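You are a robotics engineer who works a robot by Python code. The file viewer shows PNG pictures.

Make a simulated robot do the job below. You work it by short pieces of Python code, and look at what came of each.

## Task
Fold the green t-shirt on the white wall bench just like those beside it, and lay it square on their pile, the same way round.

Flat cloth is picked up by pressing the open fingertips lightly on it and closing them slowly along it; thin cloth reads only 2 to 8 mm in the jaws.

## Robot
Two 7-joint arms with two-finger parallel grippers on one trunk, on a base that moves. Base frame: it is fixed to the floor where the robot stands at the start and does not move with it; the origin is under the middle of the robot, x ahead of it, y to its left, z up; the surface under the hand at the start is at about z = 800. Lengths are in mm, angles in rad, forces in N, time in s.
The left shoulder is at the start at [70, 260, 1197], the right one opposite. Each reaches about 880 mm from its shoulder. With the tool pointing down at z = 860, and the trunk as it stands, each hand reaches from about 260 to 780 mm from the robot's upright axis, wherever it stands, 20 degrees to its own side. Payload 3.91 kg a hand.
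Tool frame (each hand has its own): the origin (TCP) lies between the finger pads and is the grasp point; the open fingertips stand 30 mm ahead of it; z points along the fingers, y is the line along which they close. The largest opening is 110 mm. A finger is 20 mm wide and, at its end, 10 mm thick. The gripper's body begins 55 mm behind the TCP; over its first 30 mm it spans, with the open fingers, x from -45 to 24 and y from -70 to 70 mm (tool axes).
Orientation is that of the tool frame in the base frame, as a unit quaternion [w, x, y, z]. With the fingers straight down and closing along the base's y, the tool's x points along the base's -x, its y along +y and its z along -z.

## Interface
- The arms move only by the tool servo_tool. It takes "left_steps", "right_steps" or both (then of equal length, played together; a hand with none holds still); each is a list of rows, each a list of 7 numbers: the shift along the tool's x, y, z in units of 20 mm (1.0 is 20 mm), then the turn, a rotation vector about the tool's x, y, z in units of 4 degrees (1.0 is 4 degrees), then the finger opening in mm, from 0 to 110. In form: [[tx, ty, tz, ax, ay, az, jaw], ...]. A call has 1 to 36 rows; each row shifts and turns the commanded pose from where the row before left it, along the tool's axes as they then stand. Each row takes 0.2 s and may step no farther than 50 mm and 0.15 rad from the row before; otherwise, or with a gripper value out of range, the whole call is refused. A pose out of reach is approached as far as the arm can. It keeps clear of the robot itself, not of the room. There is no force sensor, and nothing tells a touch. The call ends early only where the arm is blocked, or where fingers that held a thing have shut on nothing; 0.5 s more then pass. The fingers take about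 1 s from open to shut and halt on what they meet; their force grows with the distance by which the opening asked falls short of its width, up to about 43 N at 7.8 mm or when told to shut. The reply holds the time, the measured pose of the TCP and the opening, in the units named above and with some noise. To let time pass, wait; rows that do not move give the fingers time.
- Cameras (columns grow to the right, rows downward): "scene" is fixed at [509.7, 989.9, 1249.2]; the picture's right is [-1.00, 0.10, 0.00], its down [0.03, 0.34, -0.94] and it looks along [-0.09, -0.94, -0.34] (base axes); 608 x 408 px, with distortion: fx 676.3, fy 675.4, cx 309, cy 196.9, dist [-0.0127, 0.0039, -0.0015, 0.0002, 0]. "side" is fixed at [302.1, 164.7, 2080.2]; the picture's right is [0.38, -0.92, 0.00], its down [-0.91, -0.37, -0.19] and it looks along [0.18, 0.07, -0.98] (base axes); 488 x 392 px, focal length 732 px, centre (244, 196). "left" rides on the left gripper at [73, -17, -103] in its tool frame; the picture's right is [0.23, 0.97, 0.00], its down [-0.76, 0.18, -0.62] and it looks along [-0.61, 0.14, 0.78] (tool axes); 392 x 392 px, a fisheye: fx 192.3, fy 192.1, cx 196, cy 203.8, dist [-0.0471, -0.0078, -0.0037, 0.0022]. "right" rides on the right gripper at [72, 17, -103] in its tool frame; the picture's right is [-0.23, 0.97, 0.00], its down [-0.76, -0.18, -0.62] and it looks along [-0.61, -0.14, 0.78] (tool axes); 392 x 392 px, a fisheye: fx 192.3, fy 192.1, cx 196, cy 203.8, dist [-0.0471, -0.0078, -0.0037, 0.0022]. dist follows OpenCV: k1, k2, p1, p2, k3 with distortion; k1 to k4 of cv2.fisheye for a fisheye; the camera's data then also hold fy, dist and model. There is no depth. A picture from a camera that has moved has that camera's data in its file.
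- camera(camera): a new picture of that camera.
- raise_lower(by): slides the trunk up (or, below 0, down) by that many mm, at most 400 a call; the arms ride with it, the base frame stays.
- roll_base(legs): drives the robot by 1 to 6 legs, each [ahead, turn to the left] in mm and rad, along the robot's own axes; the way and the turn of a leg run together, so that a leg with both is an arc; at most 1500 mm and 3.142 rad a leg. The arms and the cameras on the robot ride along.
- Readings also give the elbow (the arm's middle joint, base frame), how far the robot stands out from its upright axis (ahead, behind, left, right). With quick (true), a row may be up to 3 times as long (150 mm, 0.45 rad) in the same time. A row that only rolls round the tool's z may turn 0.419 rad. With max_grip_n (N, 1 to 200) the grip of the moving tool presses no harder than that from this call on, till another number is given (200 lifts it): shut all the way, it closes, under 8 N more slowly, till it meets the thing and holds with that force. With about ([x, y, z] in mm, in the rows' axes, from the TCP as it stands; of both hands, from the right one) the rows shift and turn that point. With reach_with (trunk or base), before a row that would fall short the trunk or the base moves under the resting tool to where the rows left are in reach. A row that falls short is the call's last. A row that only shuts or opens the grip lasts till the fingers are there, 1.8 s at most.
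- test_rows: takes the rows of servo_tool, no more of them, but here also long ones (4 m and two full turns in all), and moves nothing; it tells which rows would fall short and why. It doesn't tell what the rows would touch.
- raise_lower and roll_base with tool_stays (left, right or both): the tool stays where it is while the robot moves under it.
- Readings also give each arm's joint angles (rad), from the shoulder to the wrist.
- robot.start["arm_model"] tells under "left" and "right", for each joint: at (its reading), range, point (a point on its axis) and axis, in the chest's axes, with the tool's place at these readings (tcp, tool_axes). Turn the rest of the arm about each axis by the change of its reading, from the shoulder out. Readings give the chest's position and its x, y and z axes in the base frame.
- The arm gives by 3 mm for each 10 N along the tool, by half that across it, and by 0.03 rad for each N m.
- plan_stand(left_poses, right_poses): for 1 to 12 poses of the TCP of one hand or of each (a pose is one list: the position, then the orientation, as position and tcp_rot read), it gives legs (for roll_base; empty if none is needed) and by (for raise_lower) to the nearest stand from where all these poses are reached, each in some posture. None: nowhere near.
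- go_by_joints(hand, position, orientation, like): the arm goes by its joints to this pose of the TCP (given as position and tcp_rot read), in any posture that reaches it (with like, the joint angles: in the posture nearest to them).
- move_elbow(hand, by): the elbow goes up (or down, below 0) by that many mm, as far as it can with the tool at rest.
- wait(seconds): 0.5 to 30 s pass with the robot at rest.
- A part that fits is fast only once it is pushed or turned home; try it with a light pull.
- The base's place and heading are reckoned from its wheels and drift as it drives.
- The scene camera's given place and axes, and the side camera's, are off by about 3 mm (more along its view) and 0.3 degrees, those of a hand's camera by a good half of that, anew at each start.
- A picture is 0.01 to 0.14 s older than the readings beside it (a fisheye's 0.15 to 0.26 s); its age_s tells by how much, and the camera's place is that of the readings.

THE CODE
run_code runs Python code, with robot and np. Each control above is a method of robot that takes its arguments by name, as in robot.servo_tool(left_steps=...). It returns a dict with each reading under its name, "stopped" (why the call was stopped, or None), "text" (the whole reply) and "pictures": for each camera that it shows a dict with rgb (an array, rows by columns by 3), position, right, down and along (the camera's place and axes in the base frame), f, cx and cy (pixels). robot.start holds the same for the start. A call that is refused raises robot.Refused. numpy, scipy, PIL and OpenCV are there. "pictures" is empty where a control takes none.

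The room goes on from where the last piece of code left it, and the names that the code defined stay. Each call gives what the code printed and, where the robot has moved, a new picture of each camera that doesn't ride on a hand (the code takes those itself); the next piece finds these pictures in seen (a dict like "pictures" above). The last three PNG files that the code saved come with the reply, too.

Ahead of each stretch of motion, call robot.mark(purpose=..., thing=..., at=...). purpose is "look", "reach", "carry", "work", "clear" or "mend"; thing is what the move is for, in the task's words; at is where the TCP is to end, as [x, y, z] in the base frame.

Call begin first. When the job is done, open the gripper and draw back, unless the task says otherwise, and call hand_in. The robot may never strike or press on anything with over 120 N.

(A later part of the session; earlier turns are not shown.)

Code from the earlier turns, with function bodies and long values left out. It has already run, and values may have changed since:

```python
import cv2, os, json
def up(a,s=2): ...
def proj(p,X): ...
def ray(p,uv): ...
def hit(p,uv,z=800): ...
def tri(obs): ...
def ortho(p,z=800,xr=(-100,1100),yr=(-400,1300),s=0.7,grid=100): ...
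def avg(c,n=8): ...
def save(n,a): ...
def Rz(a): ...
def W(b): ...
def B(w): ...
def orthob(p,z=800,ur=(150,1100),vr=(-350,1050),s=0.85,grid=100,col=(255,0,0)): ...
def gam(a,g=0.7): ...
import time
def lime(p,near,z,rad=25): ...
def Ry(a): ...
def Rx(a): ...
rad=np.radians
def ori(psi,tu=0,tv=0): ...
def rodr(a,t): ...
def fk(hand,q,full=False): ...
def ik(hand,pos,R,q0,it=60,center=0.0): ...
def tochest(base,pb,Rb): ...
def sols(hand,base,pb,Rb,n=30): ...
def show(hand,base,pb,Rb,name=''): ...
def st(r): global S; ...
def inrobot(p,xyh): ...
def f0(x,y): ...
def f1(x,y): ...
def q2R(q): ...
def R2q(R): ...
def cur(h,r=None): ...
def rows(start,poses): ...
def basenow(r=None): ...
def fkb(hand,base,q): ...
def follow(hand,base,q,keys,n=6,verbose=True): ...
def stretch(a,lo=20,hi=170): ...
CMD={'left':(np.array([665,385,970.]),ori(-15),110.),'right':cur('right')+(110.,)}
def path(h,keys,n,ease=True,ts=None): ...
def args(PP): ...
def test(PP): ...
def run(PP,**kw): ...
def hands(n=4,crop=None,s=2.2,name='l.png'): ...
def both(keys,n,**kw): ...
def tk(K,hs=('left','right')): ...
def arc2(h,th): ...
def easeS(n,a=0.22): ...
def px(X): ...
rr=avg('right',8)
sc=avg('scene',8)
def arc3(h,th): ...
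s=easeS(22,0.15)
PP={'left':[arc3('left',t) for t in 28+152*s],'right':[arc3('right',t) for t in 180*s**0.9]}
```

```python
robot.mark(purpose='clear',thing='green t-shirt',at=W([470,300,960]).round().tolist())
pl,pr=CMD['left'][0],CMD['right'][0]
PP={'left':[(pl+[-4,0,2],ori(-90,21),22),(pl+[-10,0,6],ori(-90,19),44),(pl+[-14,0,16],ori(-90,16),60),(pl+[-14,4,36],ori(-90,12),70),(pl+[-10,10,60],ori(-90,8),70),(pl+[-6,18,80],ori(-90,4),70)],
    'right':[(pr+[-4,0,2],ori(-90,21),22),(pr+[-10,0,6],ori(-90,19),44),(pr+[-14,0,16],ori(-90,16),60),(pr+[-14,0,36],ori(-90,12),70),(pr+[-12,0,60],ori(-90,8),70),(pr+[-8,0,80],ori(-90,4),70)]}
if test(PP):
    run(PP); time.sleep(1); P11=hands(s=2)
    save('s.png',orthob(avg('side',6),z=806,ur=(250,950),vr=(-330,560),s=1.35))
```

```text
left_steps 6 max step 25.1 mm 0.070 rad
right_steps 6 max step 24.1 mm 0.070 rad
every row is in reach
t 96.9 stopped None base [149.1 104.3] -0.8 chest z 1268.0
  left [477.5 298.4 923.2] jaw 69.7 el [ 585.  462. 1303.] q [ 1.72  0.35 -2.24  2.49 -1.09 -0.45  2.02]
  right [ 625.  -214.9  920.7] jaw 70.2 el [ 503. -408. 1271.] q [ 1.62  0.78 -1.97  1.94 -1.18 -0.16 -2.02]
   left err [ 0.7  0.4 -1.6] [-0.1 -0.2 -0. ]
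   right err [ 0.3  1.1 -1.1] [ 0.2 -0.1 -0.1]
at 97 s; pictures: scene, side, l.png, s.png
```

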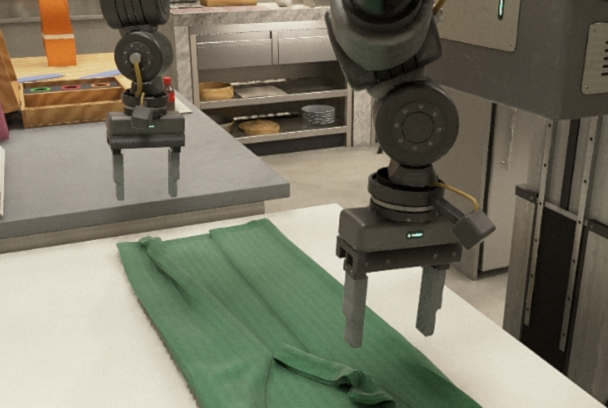

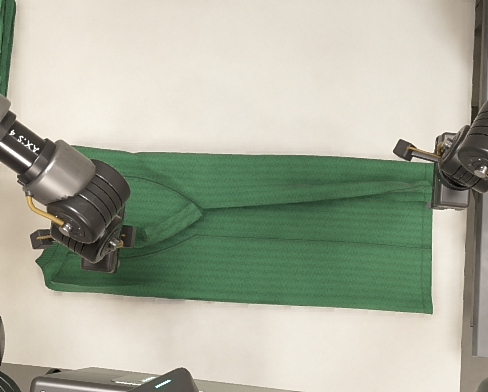

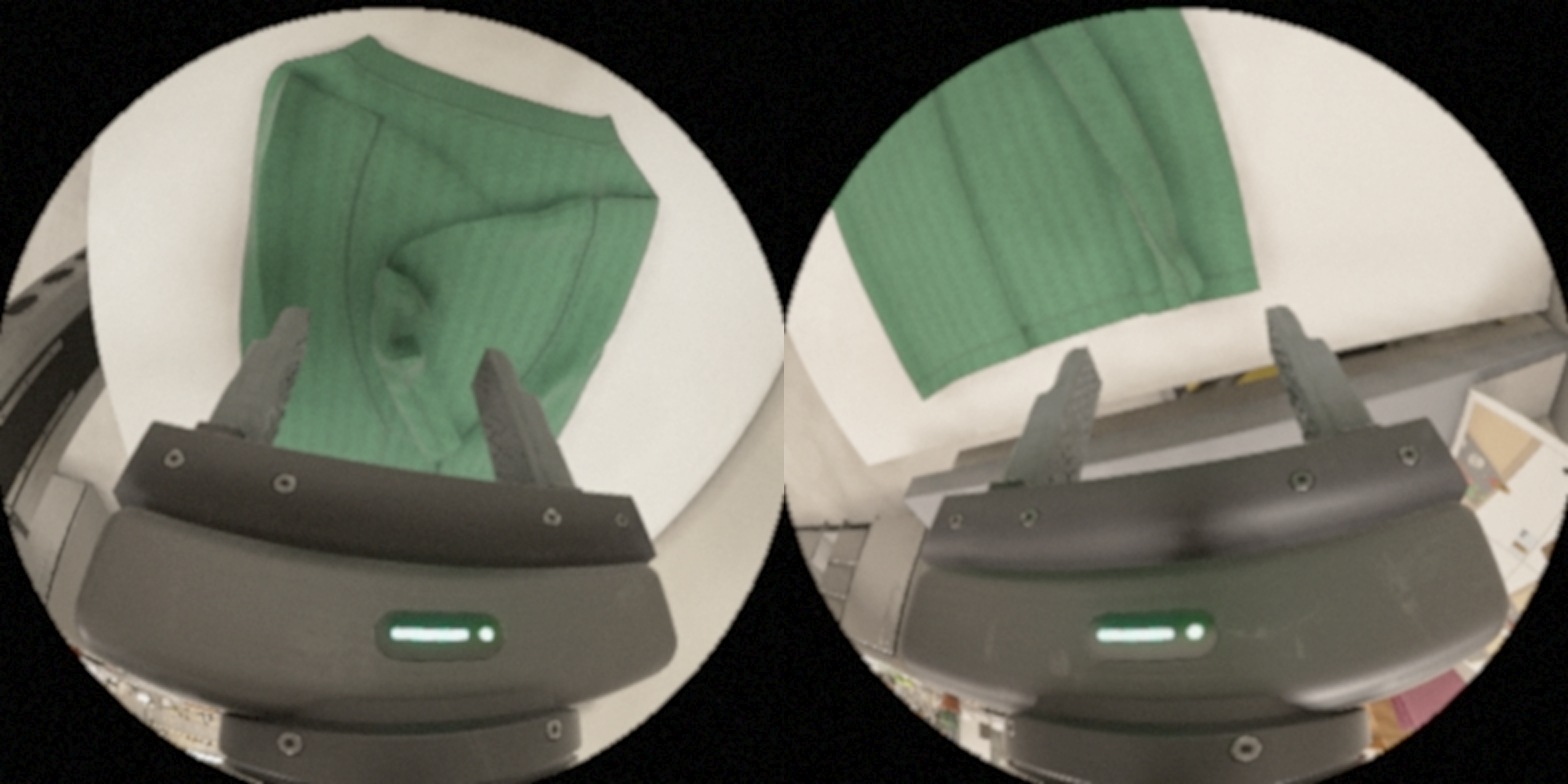

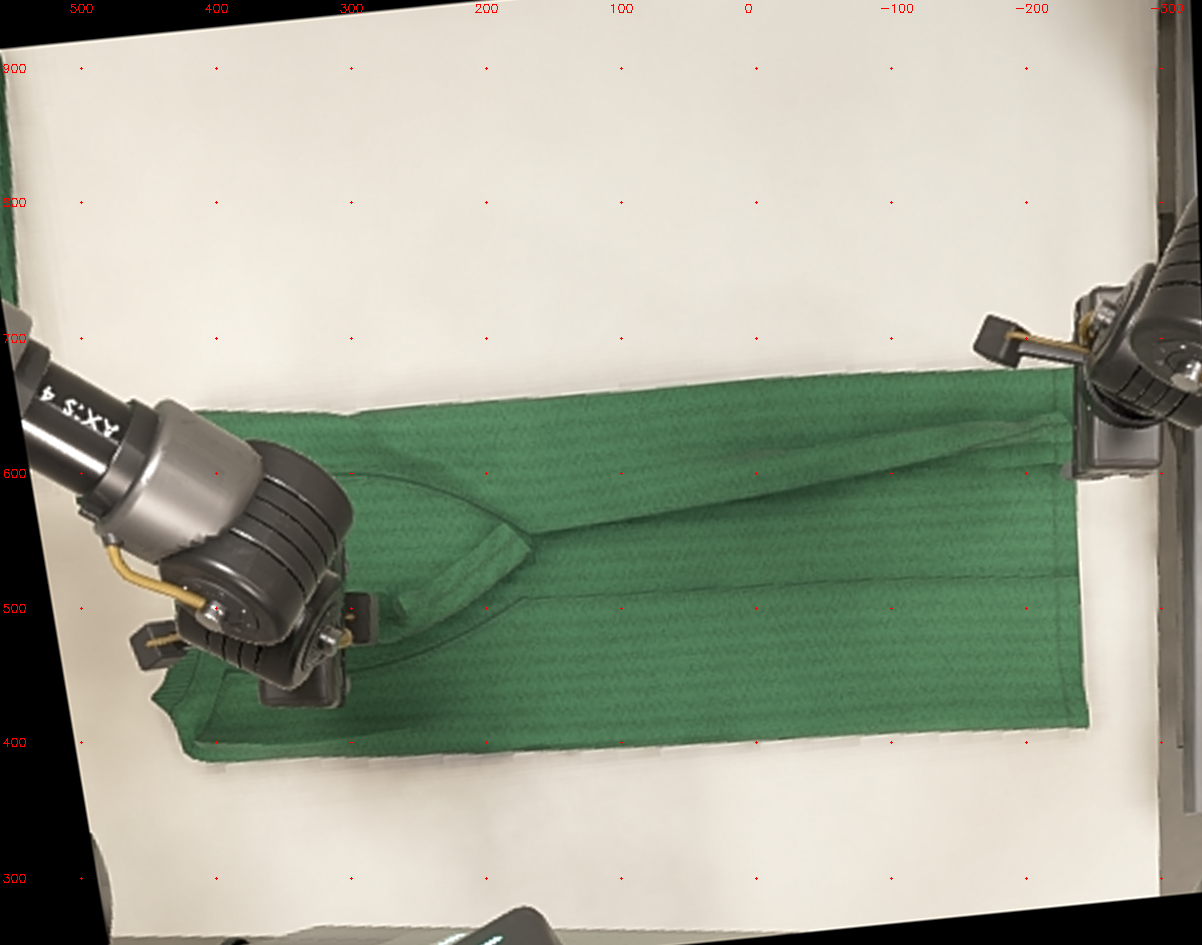

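```python
sc=avg('scene',12); ll=avg('left',12); rr=avg('right',12); sd=avg('side',12)
save('r.png',np.hstack([stretch(up(sc['rgb'][220:320,105:215],7),20,180),stretch(up(sc['rgb'][308:408,260:400],7),20,180)]))
save('l.png',stretch(orthob(ll,z=812,ur=(370,690),vr=(130,480),s=3,grid=50),20,160))
save('s.png',stretch(orthob(rr,z=810,ur=(400,710),vr=(-270,0),s=3,grid=50),20,160))
```

```text
at 97 s; pictures: r.png, l.png, s.png
```

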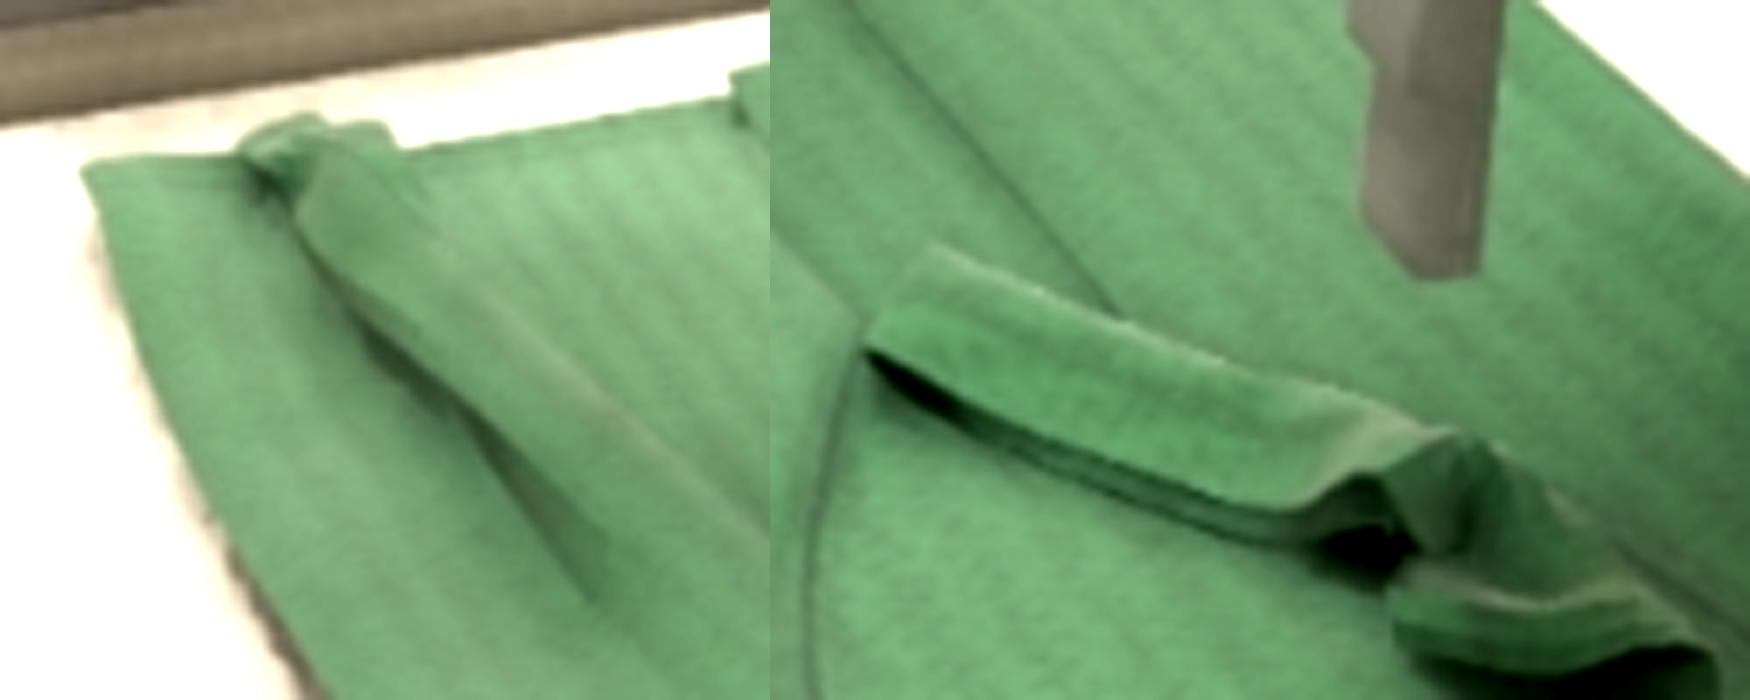

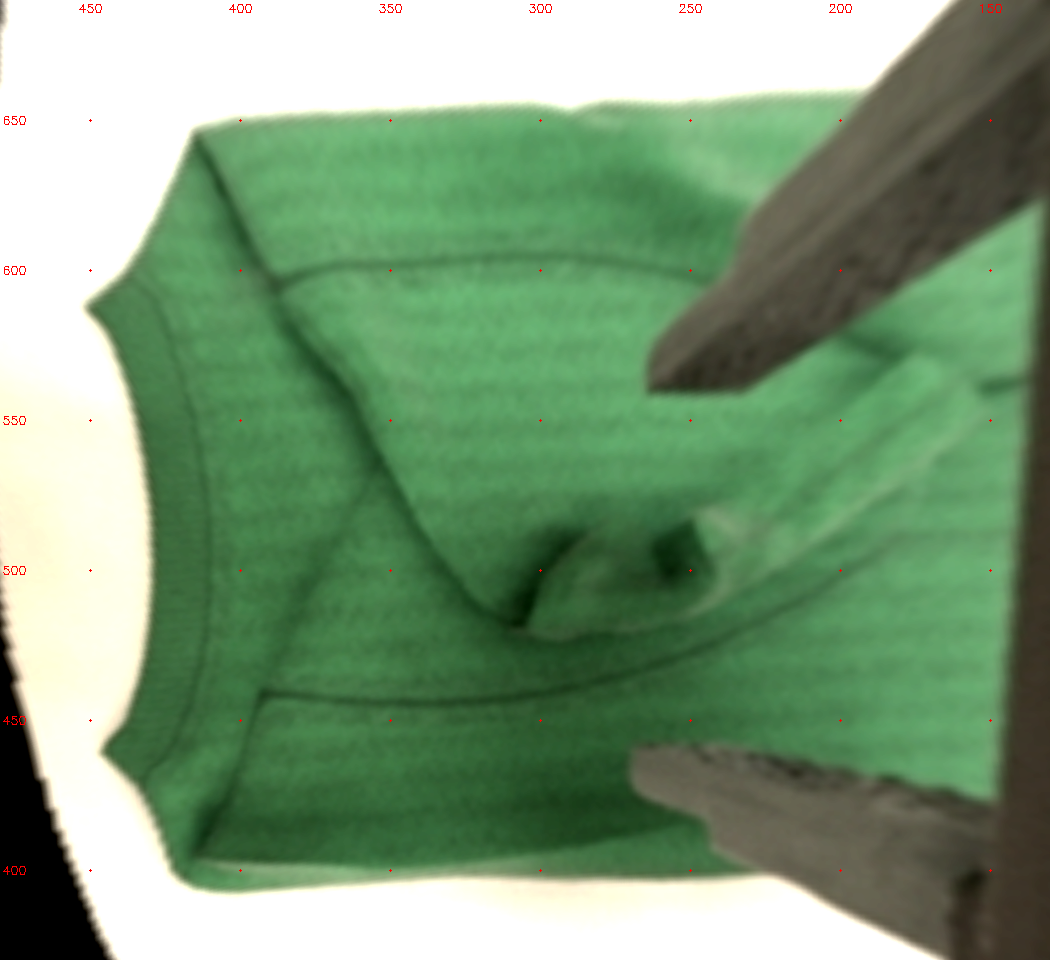

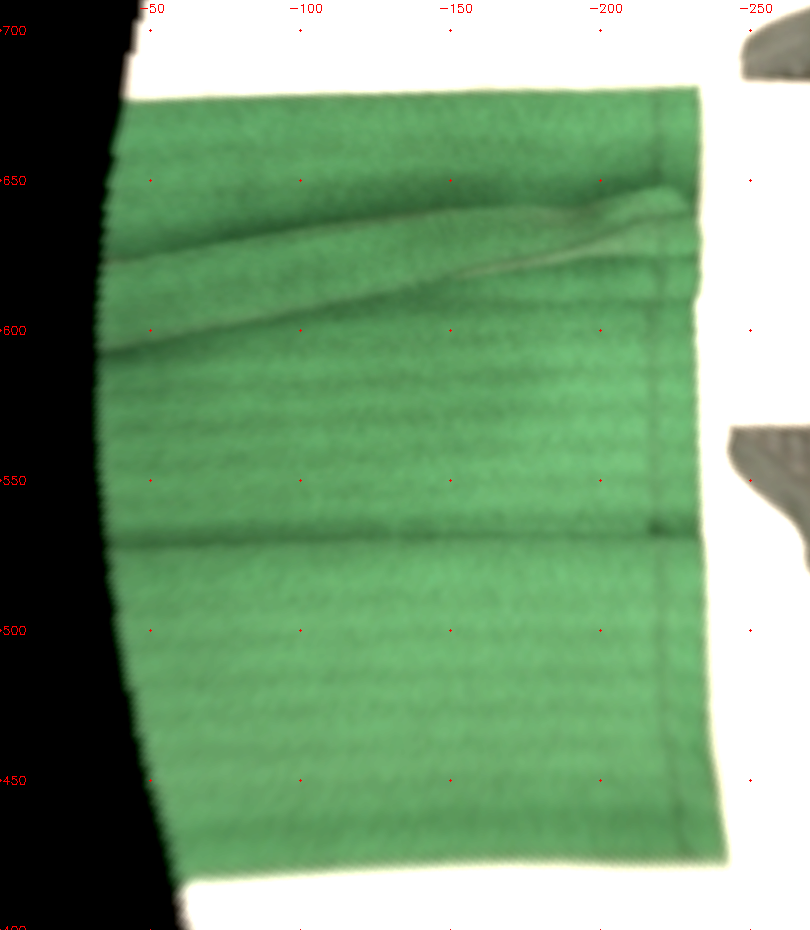

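```python
for nm,s_,o_ in [('cuff corner',(273.6,357.6),(563,186)),('cuff crease',(283,343),(546,165))]:
    t=tri([(sc,np.array(s_)),(sd,proj(sd,W([o_[0],o_[1],806])))]); print(nm,B(t[0]),t[1])
t=tri([(sc,np.array([105+240/7,220+150/7])),(rr,proj(rr,W([648,-226,810])))]); print('hem lump',B(t[0]),t[1])
robot.mark(purpose='work',thing='green t-shirt',at=W([460,215,841]).round().tolist())
A={'left':path('left',[((545,262,890),ori(-145),80),((557,254,843),ori(-158),80)],12),
   'right':path('right',[((660,-160,885),ori(-160),100),((667,-152,841),ori(-172),100)],12)}
keep=dict(CMD)
for h in A: CMD[h]=A[h][-1]
Bw={'left':path('left',[((505,233,842),ori(-158),80),((460,215,839.5),ori(-158),80),((448,210,875),ori(-162),80)],14),
    'right':path('right',[((620,-158,838),ori(-172),100),((565,-166,835.5),ori(-172),100),((553,-168,870),ori(-174),100)],14)}
CMD.update(keep)
PP={h:A[h]+Bw[h] for h in A}
ok=test(PP)
```

```text
cuff corner [560.22564386 184.27767035 823.91897562] [array([0.4, 0. ]), array([ 0.1, -0.2])]
cuff crease [542.22469929 163.67400452 826.85129134] [array([-0.3, -0.1]), array([-0.1,  0.2])]
hem lump [ 646.47248871 -223.23214832  816.50400409] [array([-0.7, -0.1]), array([-1.,  0.])]
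left_steps 26 max step 22.5 mm 0.126 rad
right_steps 26 max step 22.2 mm 0.152 rad
every row is in reach
at 97 s; pictures: scene, side
```

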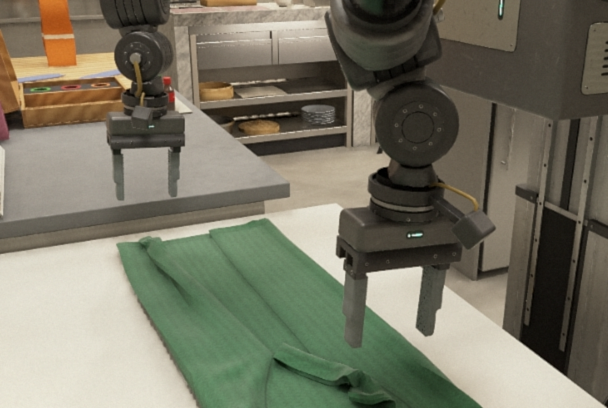

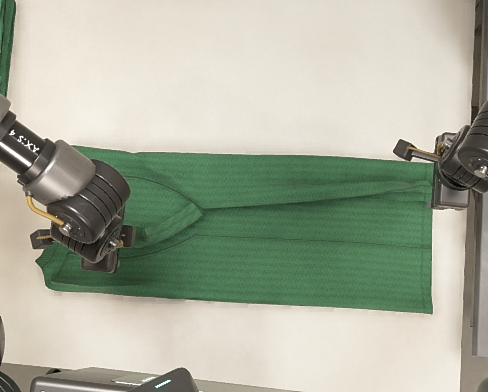

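```python
A={'left':path('left',[((545,262,890),ori(-145),80),((557,254,843),ori(-158),80)],13),
   'right':path('right',[((660,-160,885),ori(-158),100),((667,-152,841),ori(-172),100)],13)}
if test({h:A[h]+Bw[h] for h in A}):
    run({h:A[h]+Bw[h] for h in A}); time.sleep(1); P11=hands(s=2)
    save('s.png',orthob(avg('side',6),z=806,ur=(250,950),vr=(-330,560),s=1.35))
```

```text
left_steps 27 max step 22.1 mm 0.117 rad
right_steps 27 max step 20.9 mm 0.140 rad
every row is in reach
t 102.7 stopped None base [149.1 104.3] -0.8 chest z 1267.8
  left [447.7 210.5 873.5] jaw 79.8 el [ 599.  362. 1235.] q [ 1.53  0.09 -2.15  2.31 -1.14 -0.42  0.9 ]
  right [ 553.1 -167.4  869.2] jaw 100.1 el [ 518. -383. 1222.] q [ 1.46  0.69 -1.96  2.08 -1.2  -0.29 -0.34]
   left err [-0.3  0.5 -1.5] [ 0.  -0.1 -0. ]
   right err [ 0.1  0.6 -0.8] [ 0.2 -0.1  0.2]
at 103 s; pictures: scene, side, l.png, s.png
```

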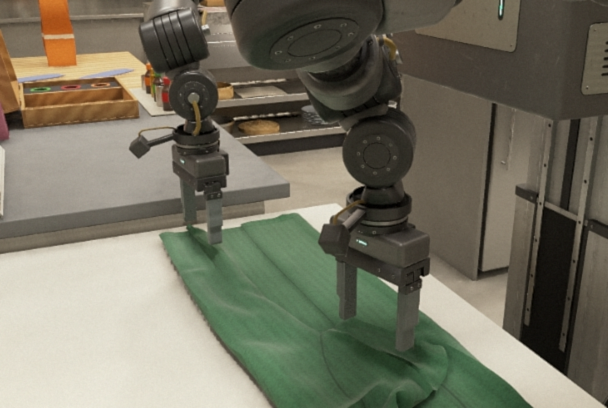

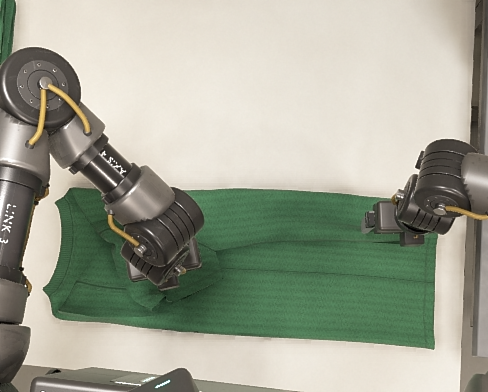

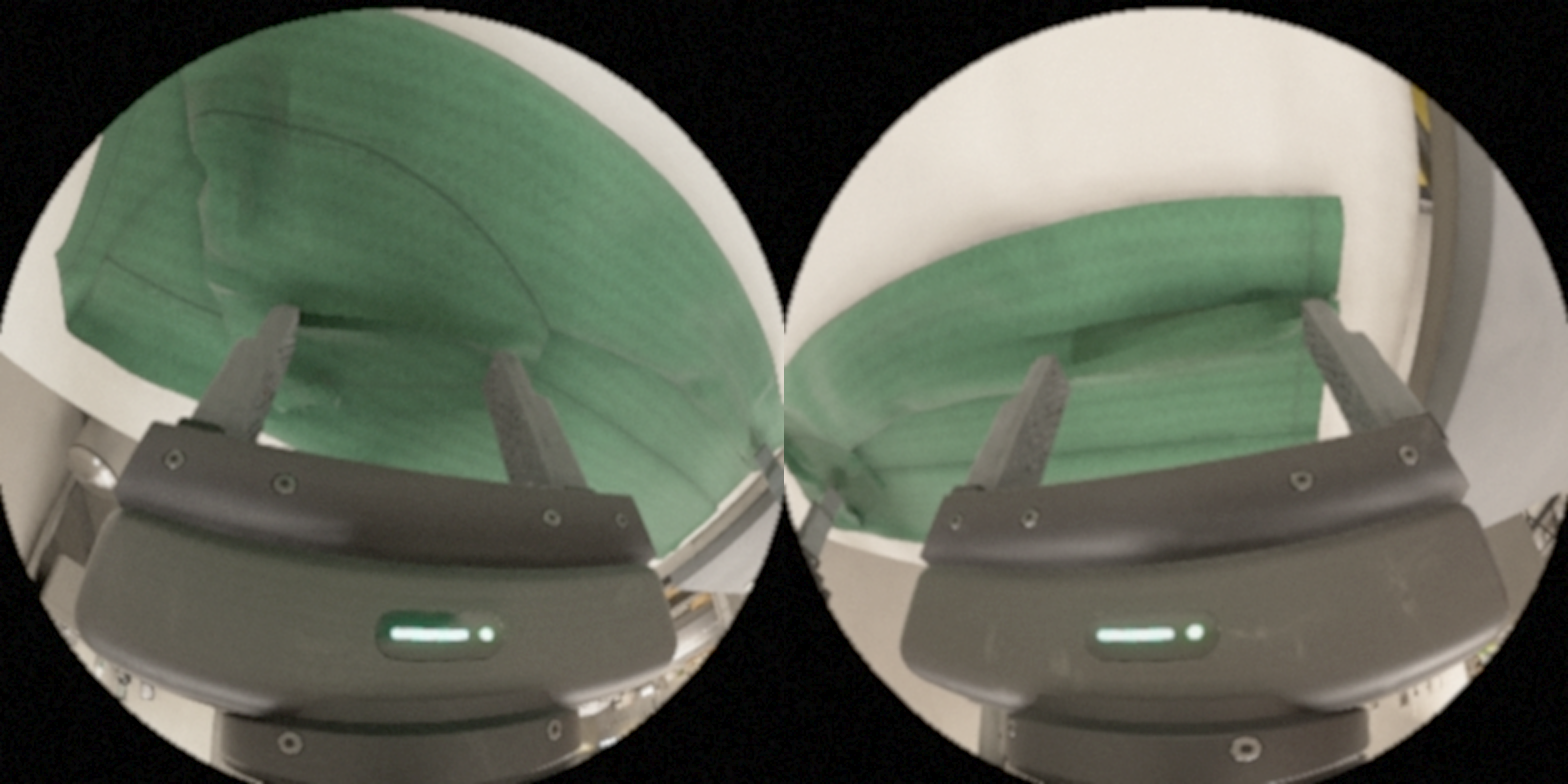

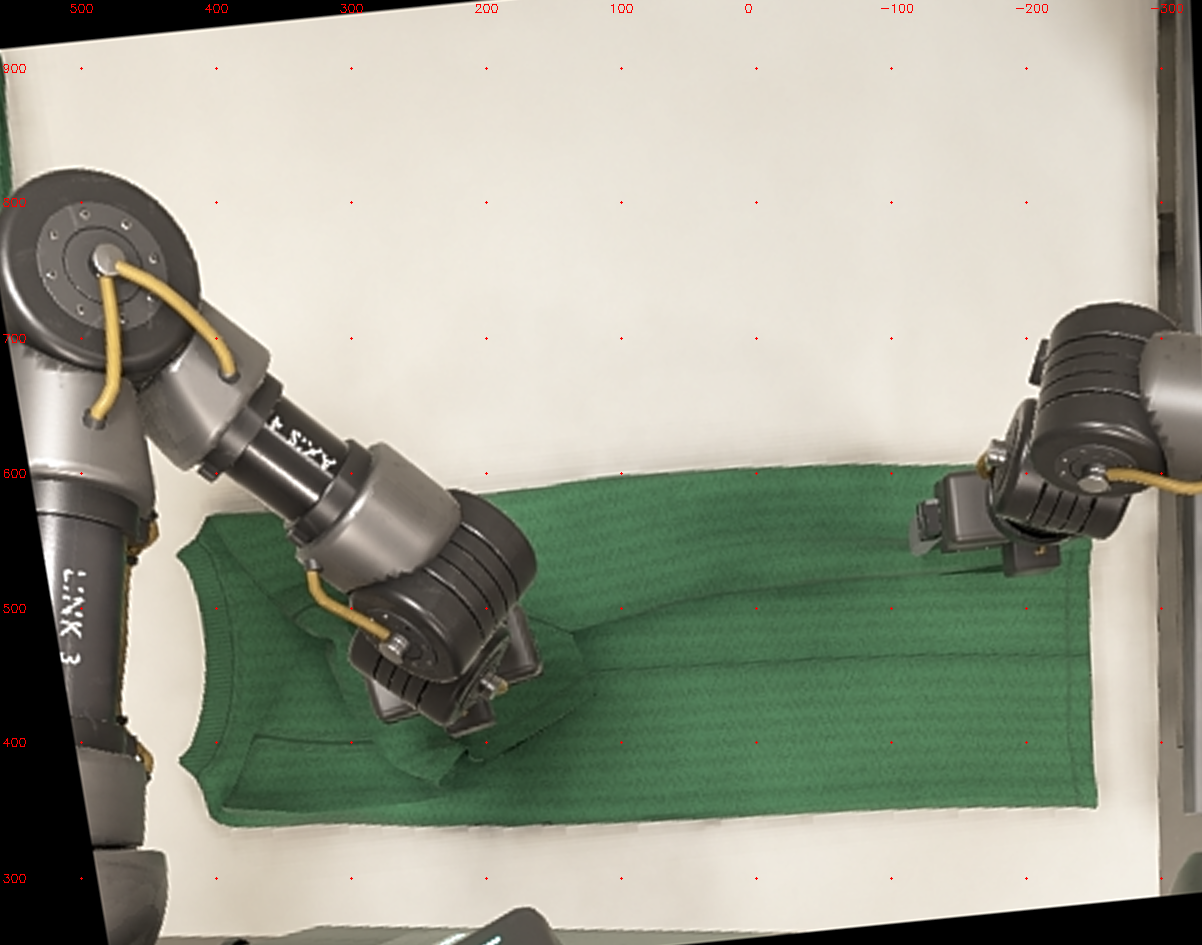

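```python
sc=avg('scene',12); ll=avg('left',12); rr=avg('right',12); sd=avg('side',12)
save('r.png',np.hstack([stretch(up(sc['rgb'][205:315,150:260],7),20,180),stretch(up(sc['rgb'][298:408,300:470],7),20,180)]))
save('l.png',np.hstack([stretch(orthob(ll,z=812,ur=(320,640),vr=(50,450),s=2.4,grid=50),20,160),stretch(orthob(rr,z=810,ur=(320,640),vr=(-280,50),s=2.4,grid=50),20,160)]))
save('s.png',stretch(orthob(sd,z=812,ur=(320,640),vr=(50,450),s=3,grid=50),20,160))
```

```text
at 103 s; pictures: r.png, l.png, s.png
```

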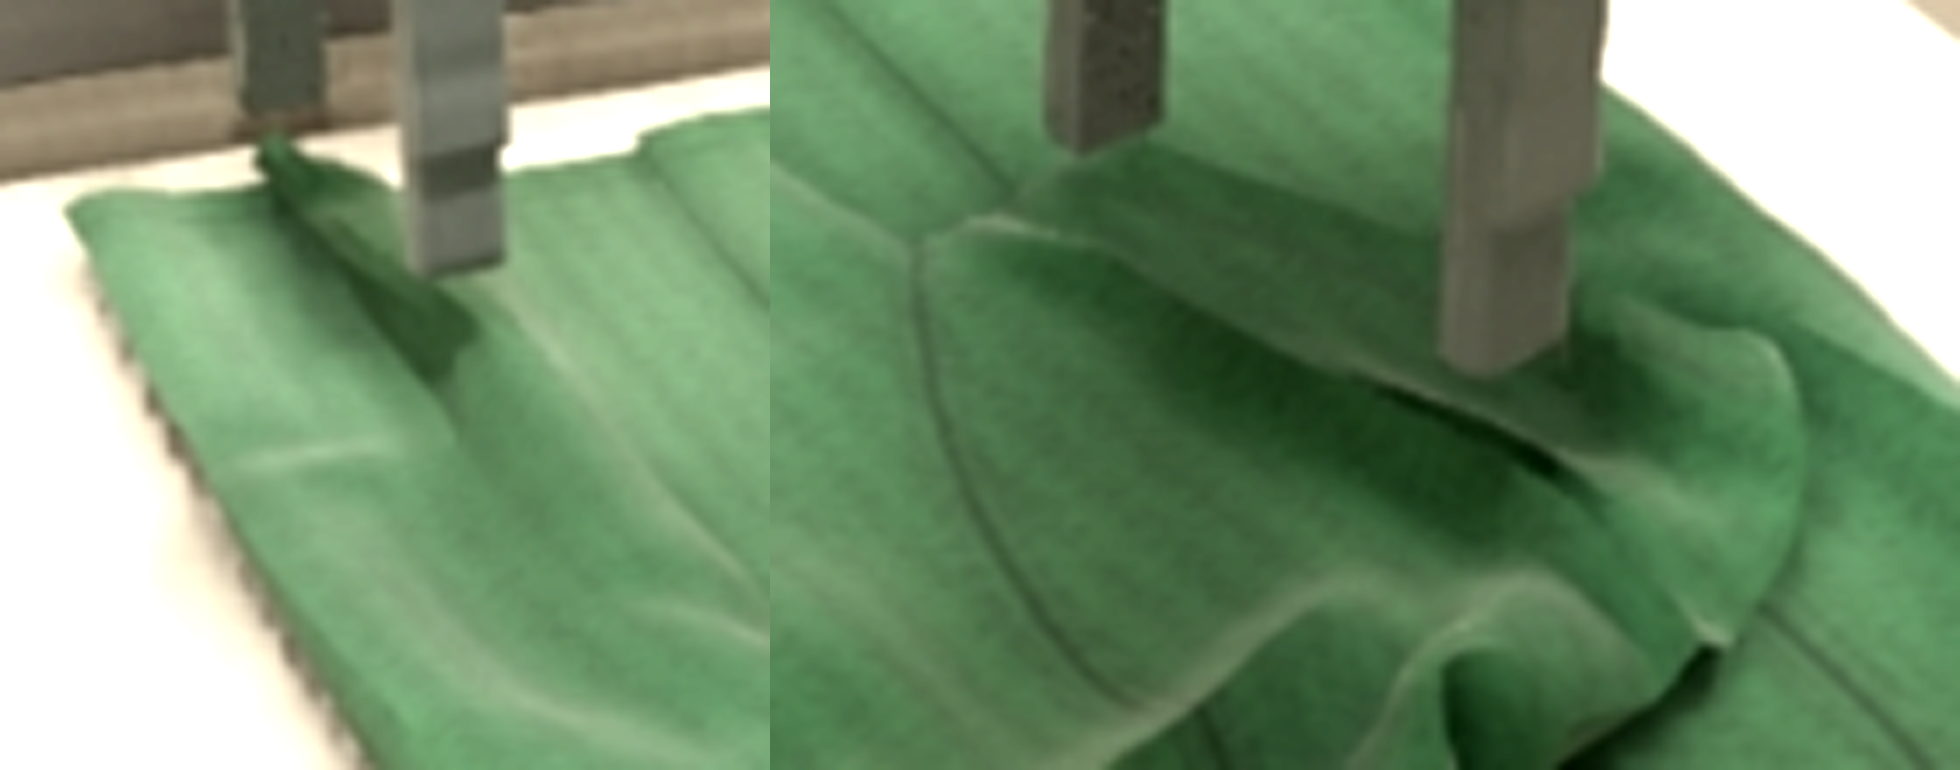

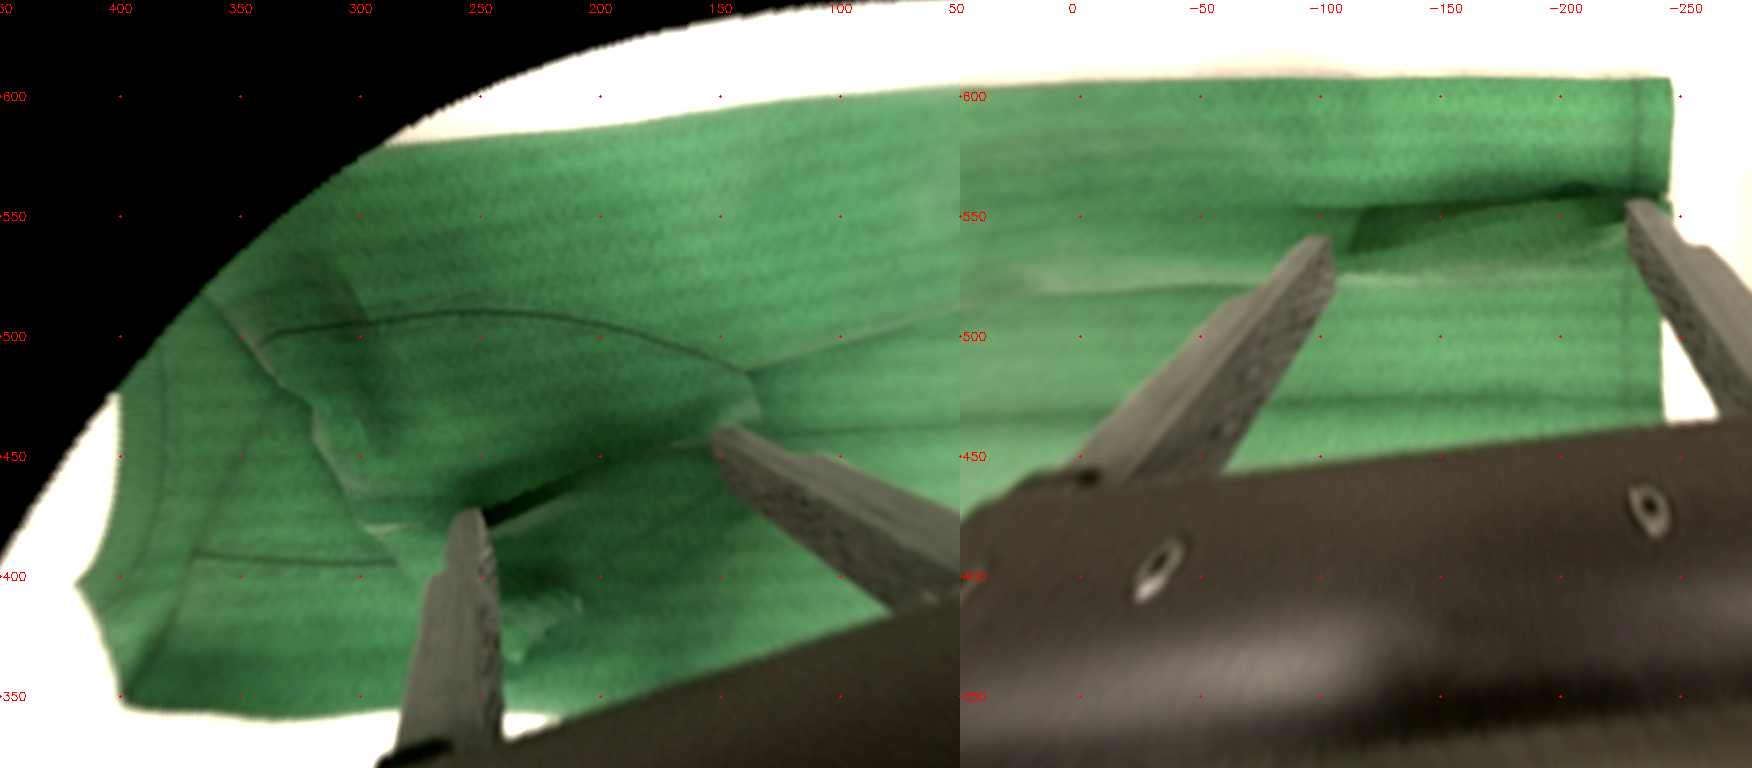

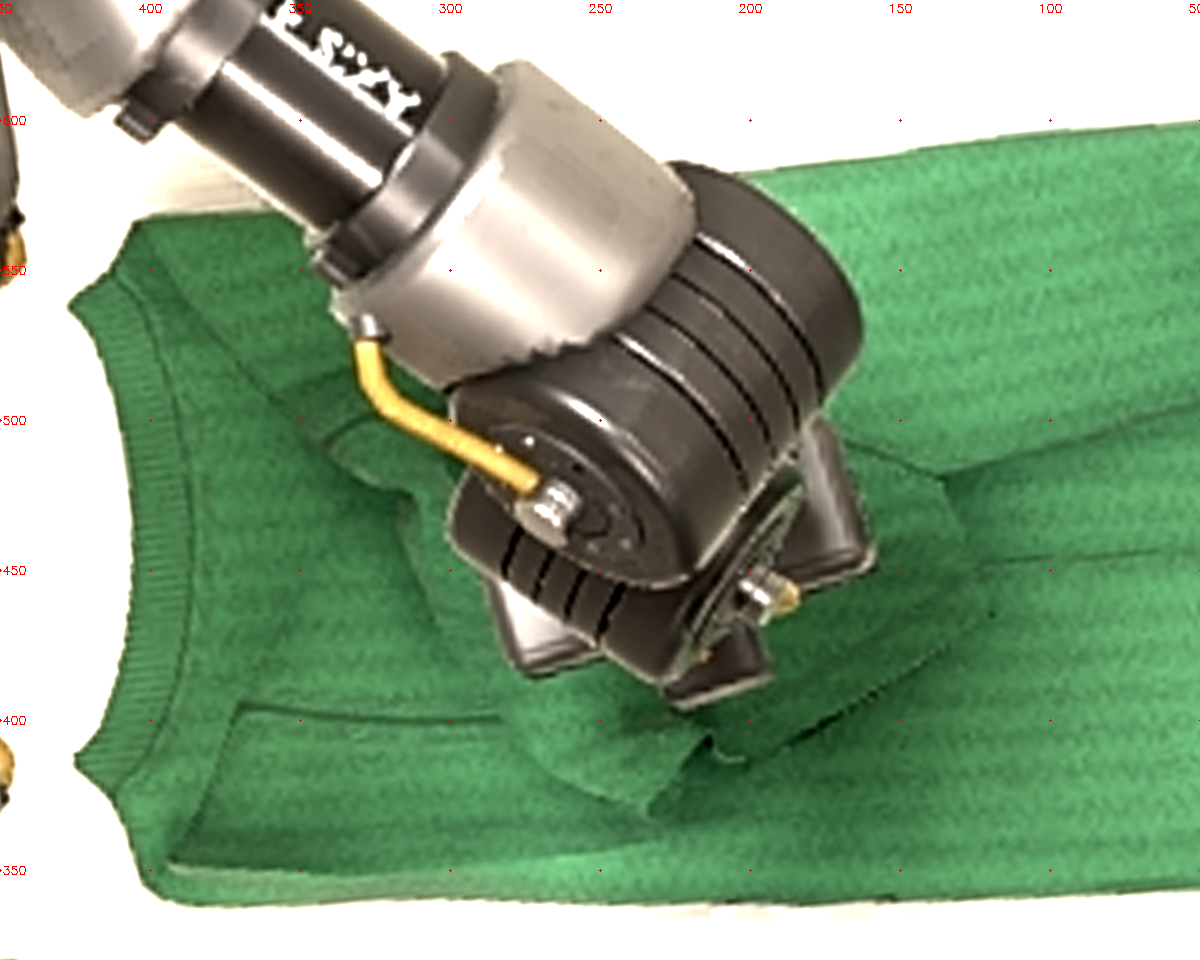

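```python
def epi(pa,uvs,pb,crop,s,zs=range(804,846,5),lo=10,hi=150):
    im=np.ascontiguousarray(stretch(up(pb['rgb'][crop[0]:crop[1],crop[2]:crop[3]],s),lo,hi))
    cols=[(255,0,0),(255,255,0),(0,0,255),(255,0,255),(0,255,255),(255,128,0)]
    for uv,col in zip(uvs,cols):
        for z in zs:
            X=hit(pa,uv,z); c=tuple(int(round(c)) for c in (proj(pb,X)-[crop[2],crop[0]]+.5)*s-.5)
            cv2.circle(im,c,4 if (z-804)%20==0 else 2,col,-1)
        print(col,[B(hit(pa,uv,z))[:2].round() for z in (804,824,844)])
    return im
def z7(x,y,x0,y0,off=0): return np.array([(x-off)/7+x0-.43,y/7+y0-.43])
uvs=[z7(990,220,300,298,770),z7(1250,325,300,298,770),z7(1430,392,300,298,770),z7(1720,643,300,298,770),z7(1760,335,300,298,770),z7(1530,575,300,298,770)]
save('l.png',epi(sc,uvs,ll,(60,240,80,300),6))
uvs=[z7(265,140,150,205),z7(400,250,150,205),z7(475,325,150,205),z7(390,185,150,205)]
save('r.png',epi(sc,uvs,rr,(90,220,130,300),7))
```

```text
(255, 0, 0) [array([462., 121.]), array([476., 152.]), array([490., 183.])]
(255, 255, 0) [array([434., 171.]), array([450., 199.]), array([465., 228.])]
(0, 0, 255) [array([416., 201.]), array([432., 228.]), array([448., 255.])]
(255, 0, 255) [array([409., 280.]), array([425., 304.]), array([441., 327.])]
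(0, 255, 255) [array([354., 207.]), array([373., 234.]), array([392., 261.])]
(255, 128, 0) [array([427., 254.]), array([442., 278.]), array([458., 303.])]
(255, 0, 0) [array([ 552., -296.]), array([ 561., -246.]), array([ 571., -197.])]
(255, 255, 0) [array([ 537., -215.]), array([ 548., -169.]), array([ 558., -124.])]
(0, 0, 255) [array([ 532., -166.]), array([ 543., -123.]), array([554., -79.])]
(255, 0, 255) [array([ 530., -255.]), array([ 541., -208.]), array([ 551., -160.])]
at 103 s; pictures: l.png, r.png
```

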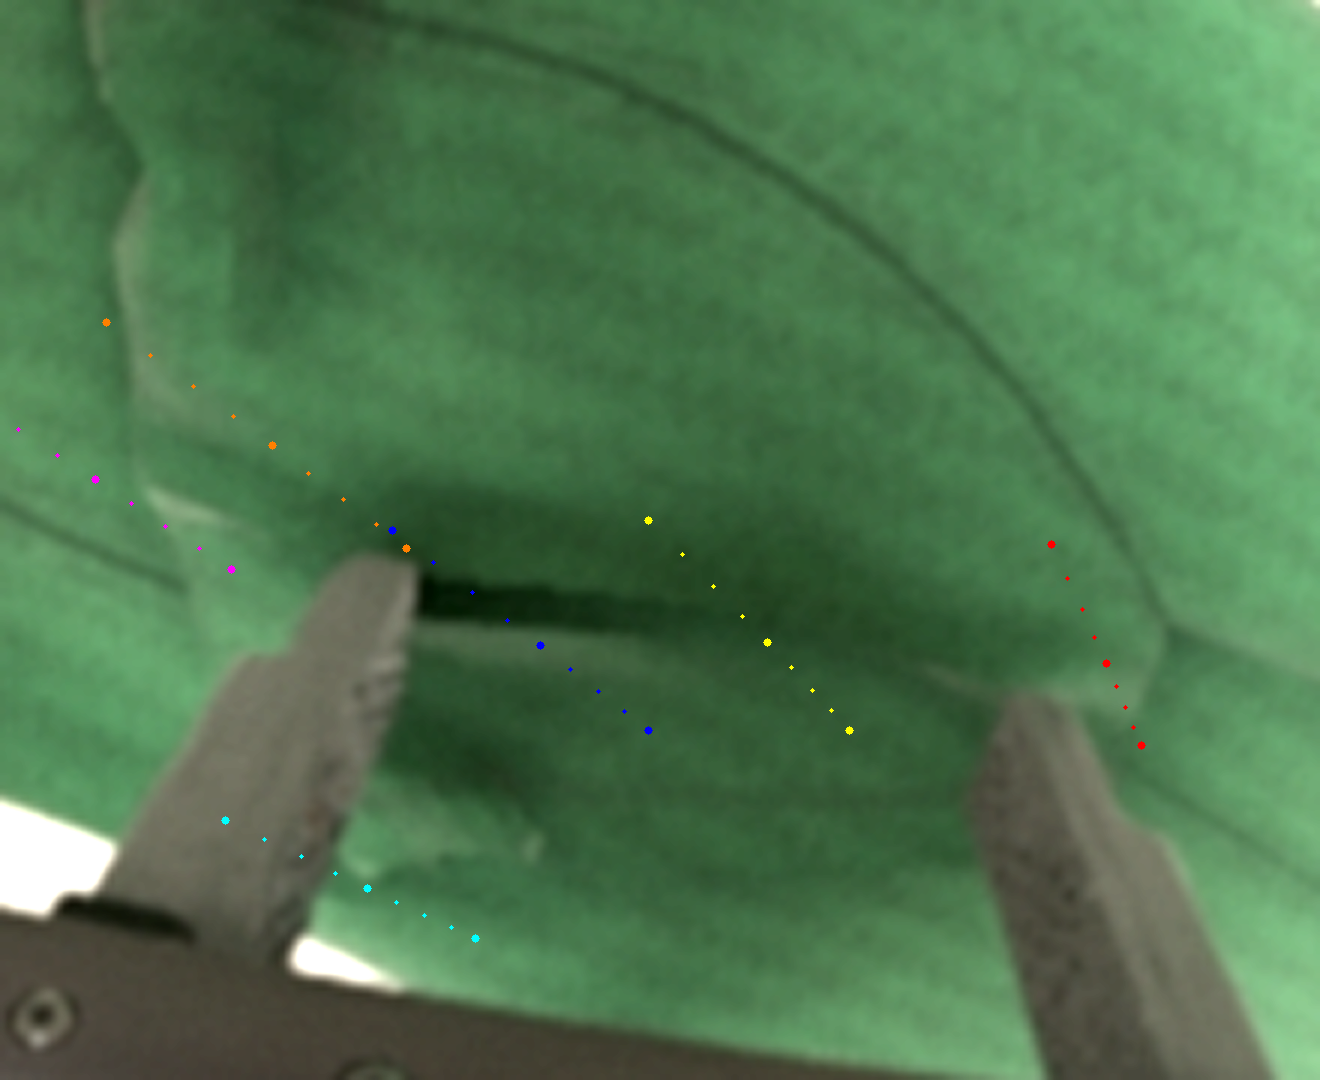

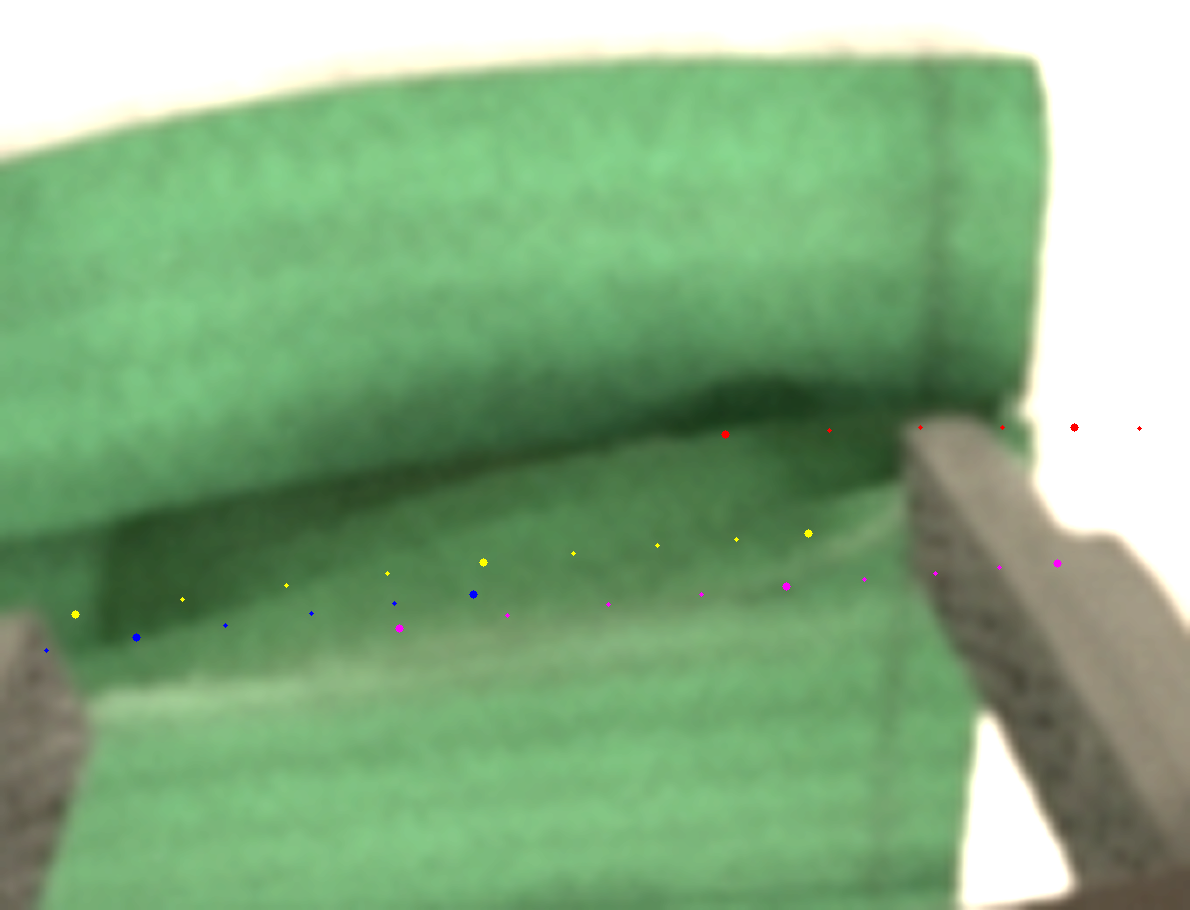

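```python
robot.mark(purpose='mend',thing='green t-shirt',at=W([424,215,840]).round().tolist())
PP={'left':path('left',[((432,213,876),ori(-85),76),((424,215,862),ori(-62),76)],15),
    'right':path('right',[((548,-200,874),ori(-105),60),((545,-212,862),ori(-84),52)],15)}
if test(PP):
    run(PP)
    ll=avg('left',8); rr=avg('right',8)
    save('l.png',np.hstack([stretch(up(p['rgb'][60:280,90:310],3.5),10,150) for p in (ll,rr)]))
    save('s.png',np.hstack([stretch(orthob(ll,z=818,ur=(330,560),vr=(110,330),s=3,grid=50),10,150),stretch(orthob(rr,z=818,ur=(430,660),vr=(-280,-60),s=3,grid=50),10,150)]))
```

```text
left_steps 15 max step 5.6 mm 0.148 rad
right_steps 15 max step 5.7 mm 0.133 rad
every row is in reach
t 106.2 stopped None base [149.1 104.3] -0.8 chest z 1268.4
  left [424.3 215.3 860.7] jaw 75.7 el [ 598.  347. 1220.] q [ 1.49  0.04 -2.21  2.35 -1.13 -0.5   2.72]
  right [ 545.9 -210.5  861. ] jaw 52.0 el [ 494. -414. 1231.] q [ 1.49  0.8  -2.05  2.07 -1.12 -0.3  -2.03]
   left err [ 0.3  0.3 -1.3] [-0.1 -0.1  0. ]
   right err [ 0.9  1.5 -1. ] [ 0.1  0.1 -0.3]
at 106 s; pictures: scene, side, l.png, s.png
```

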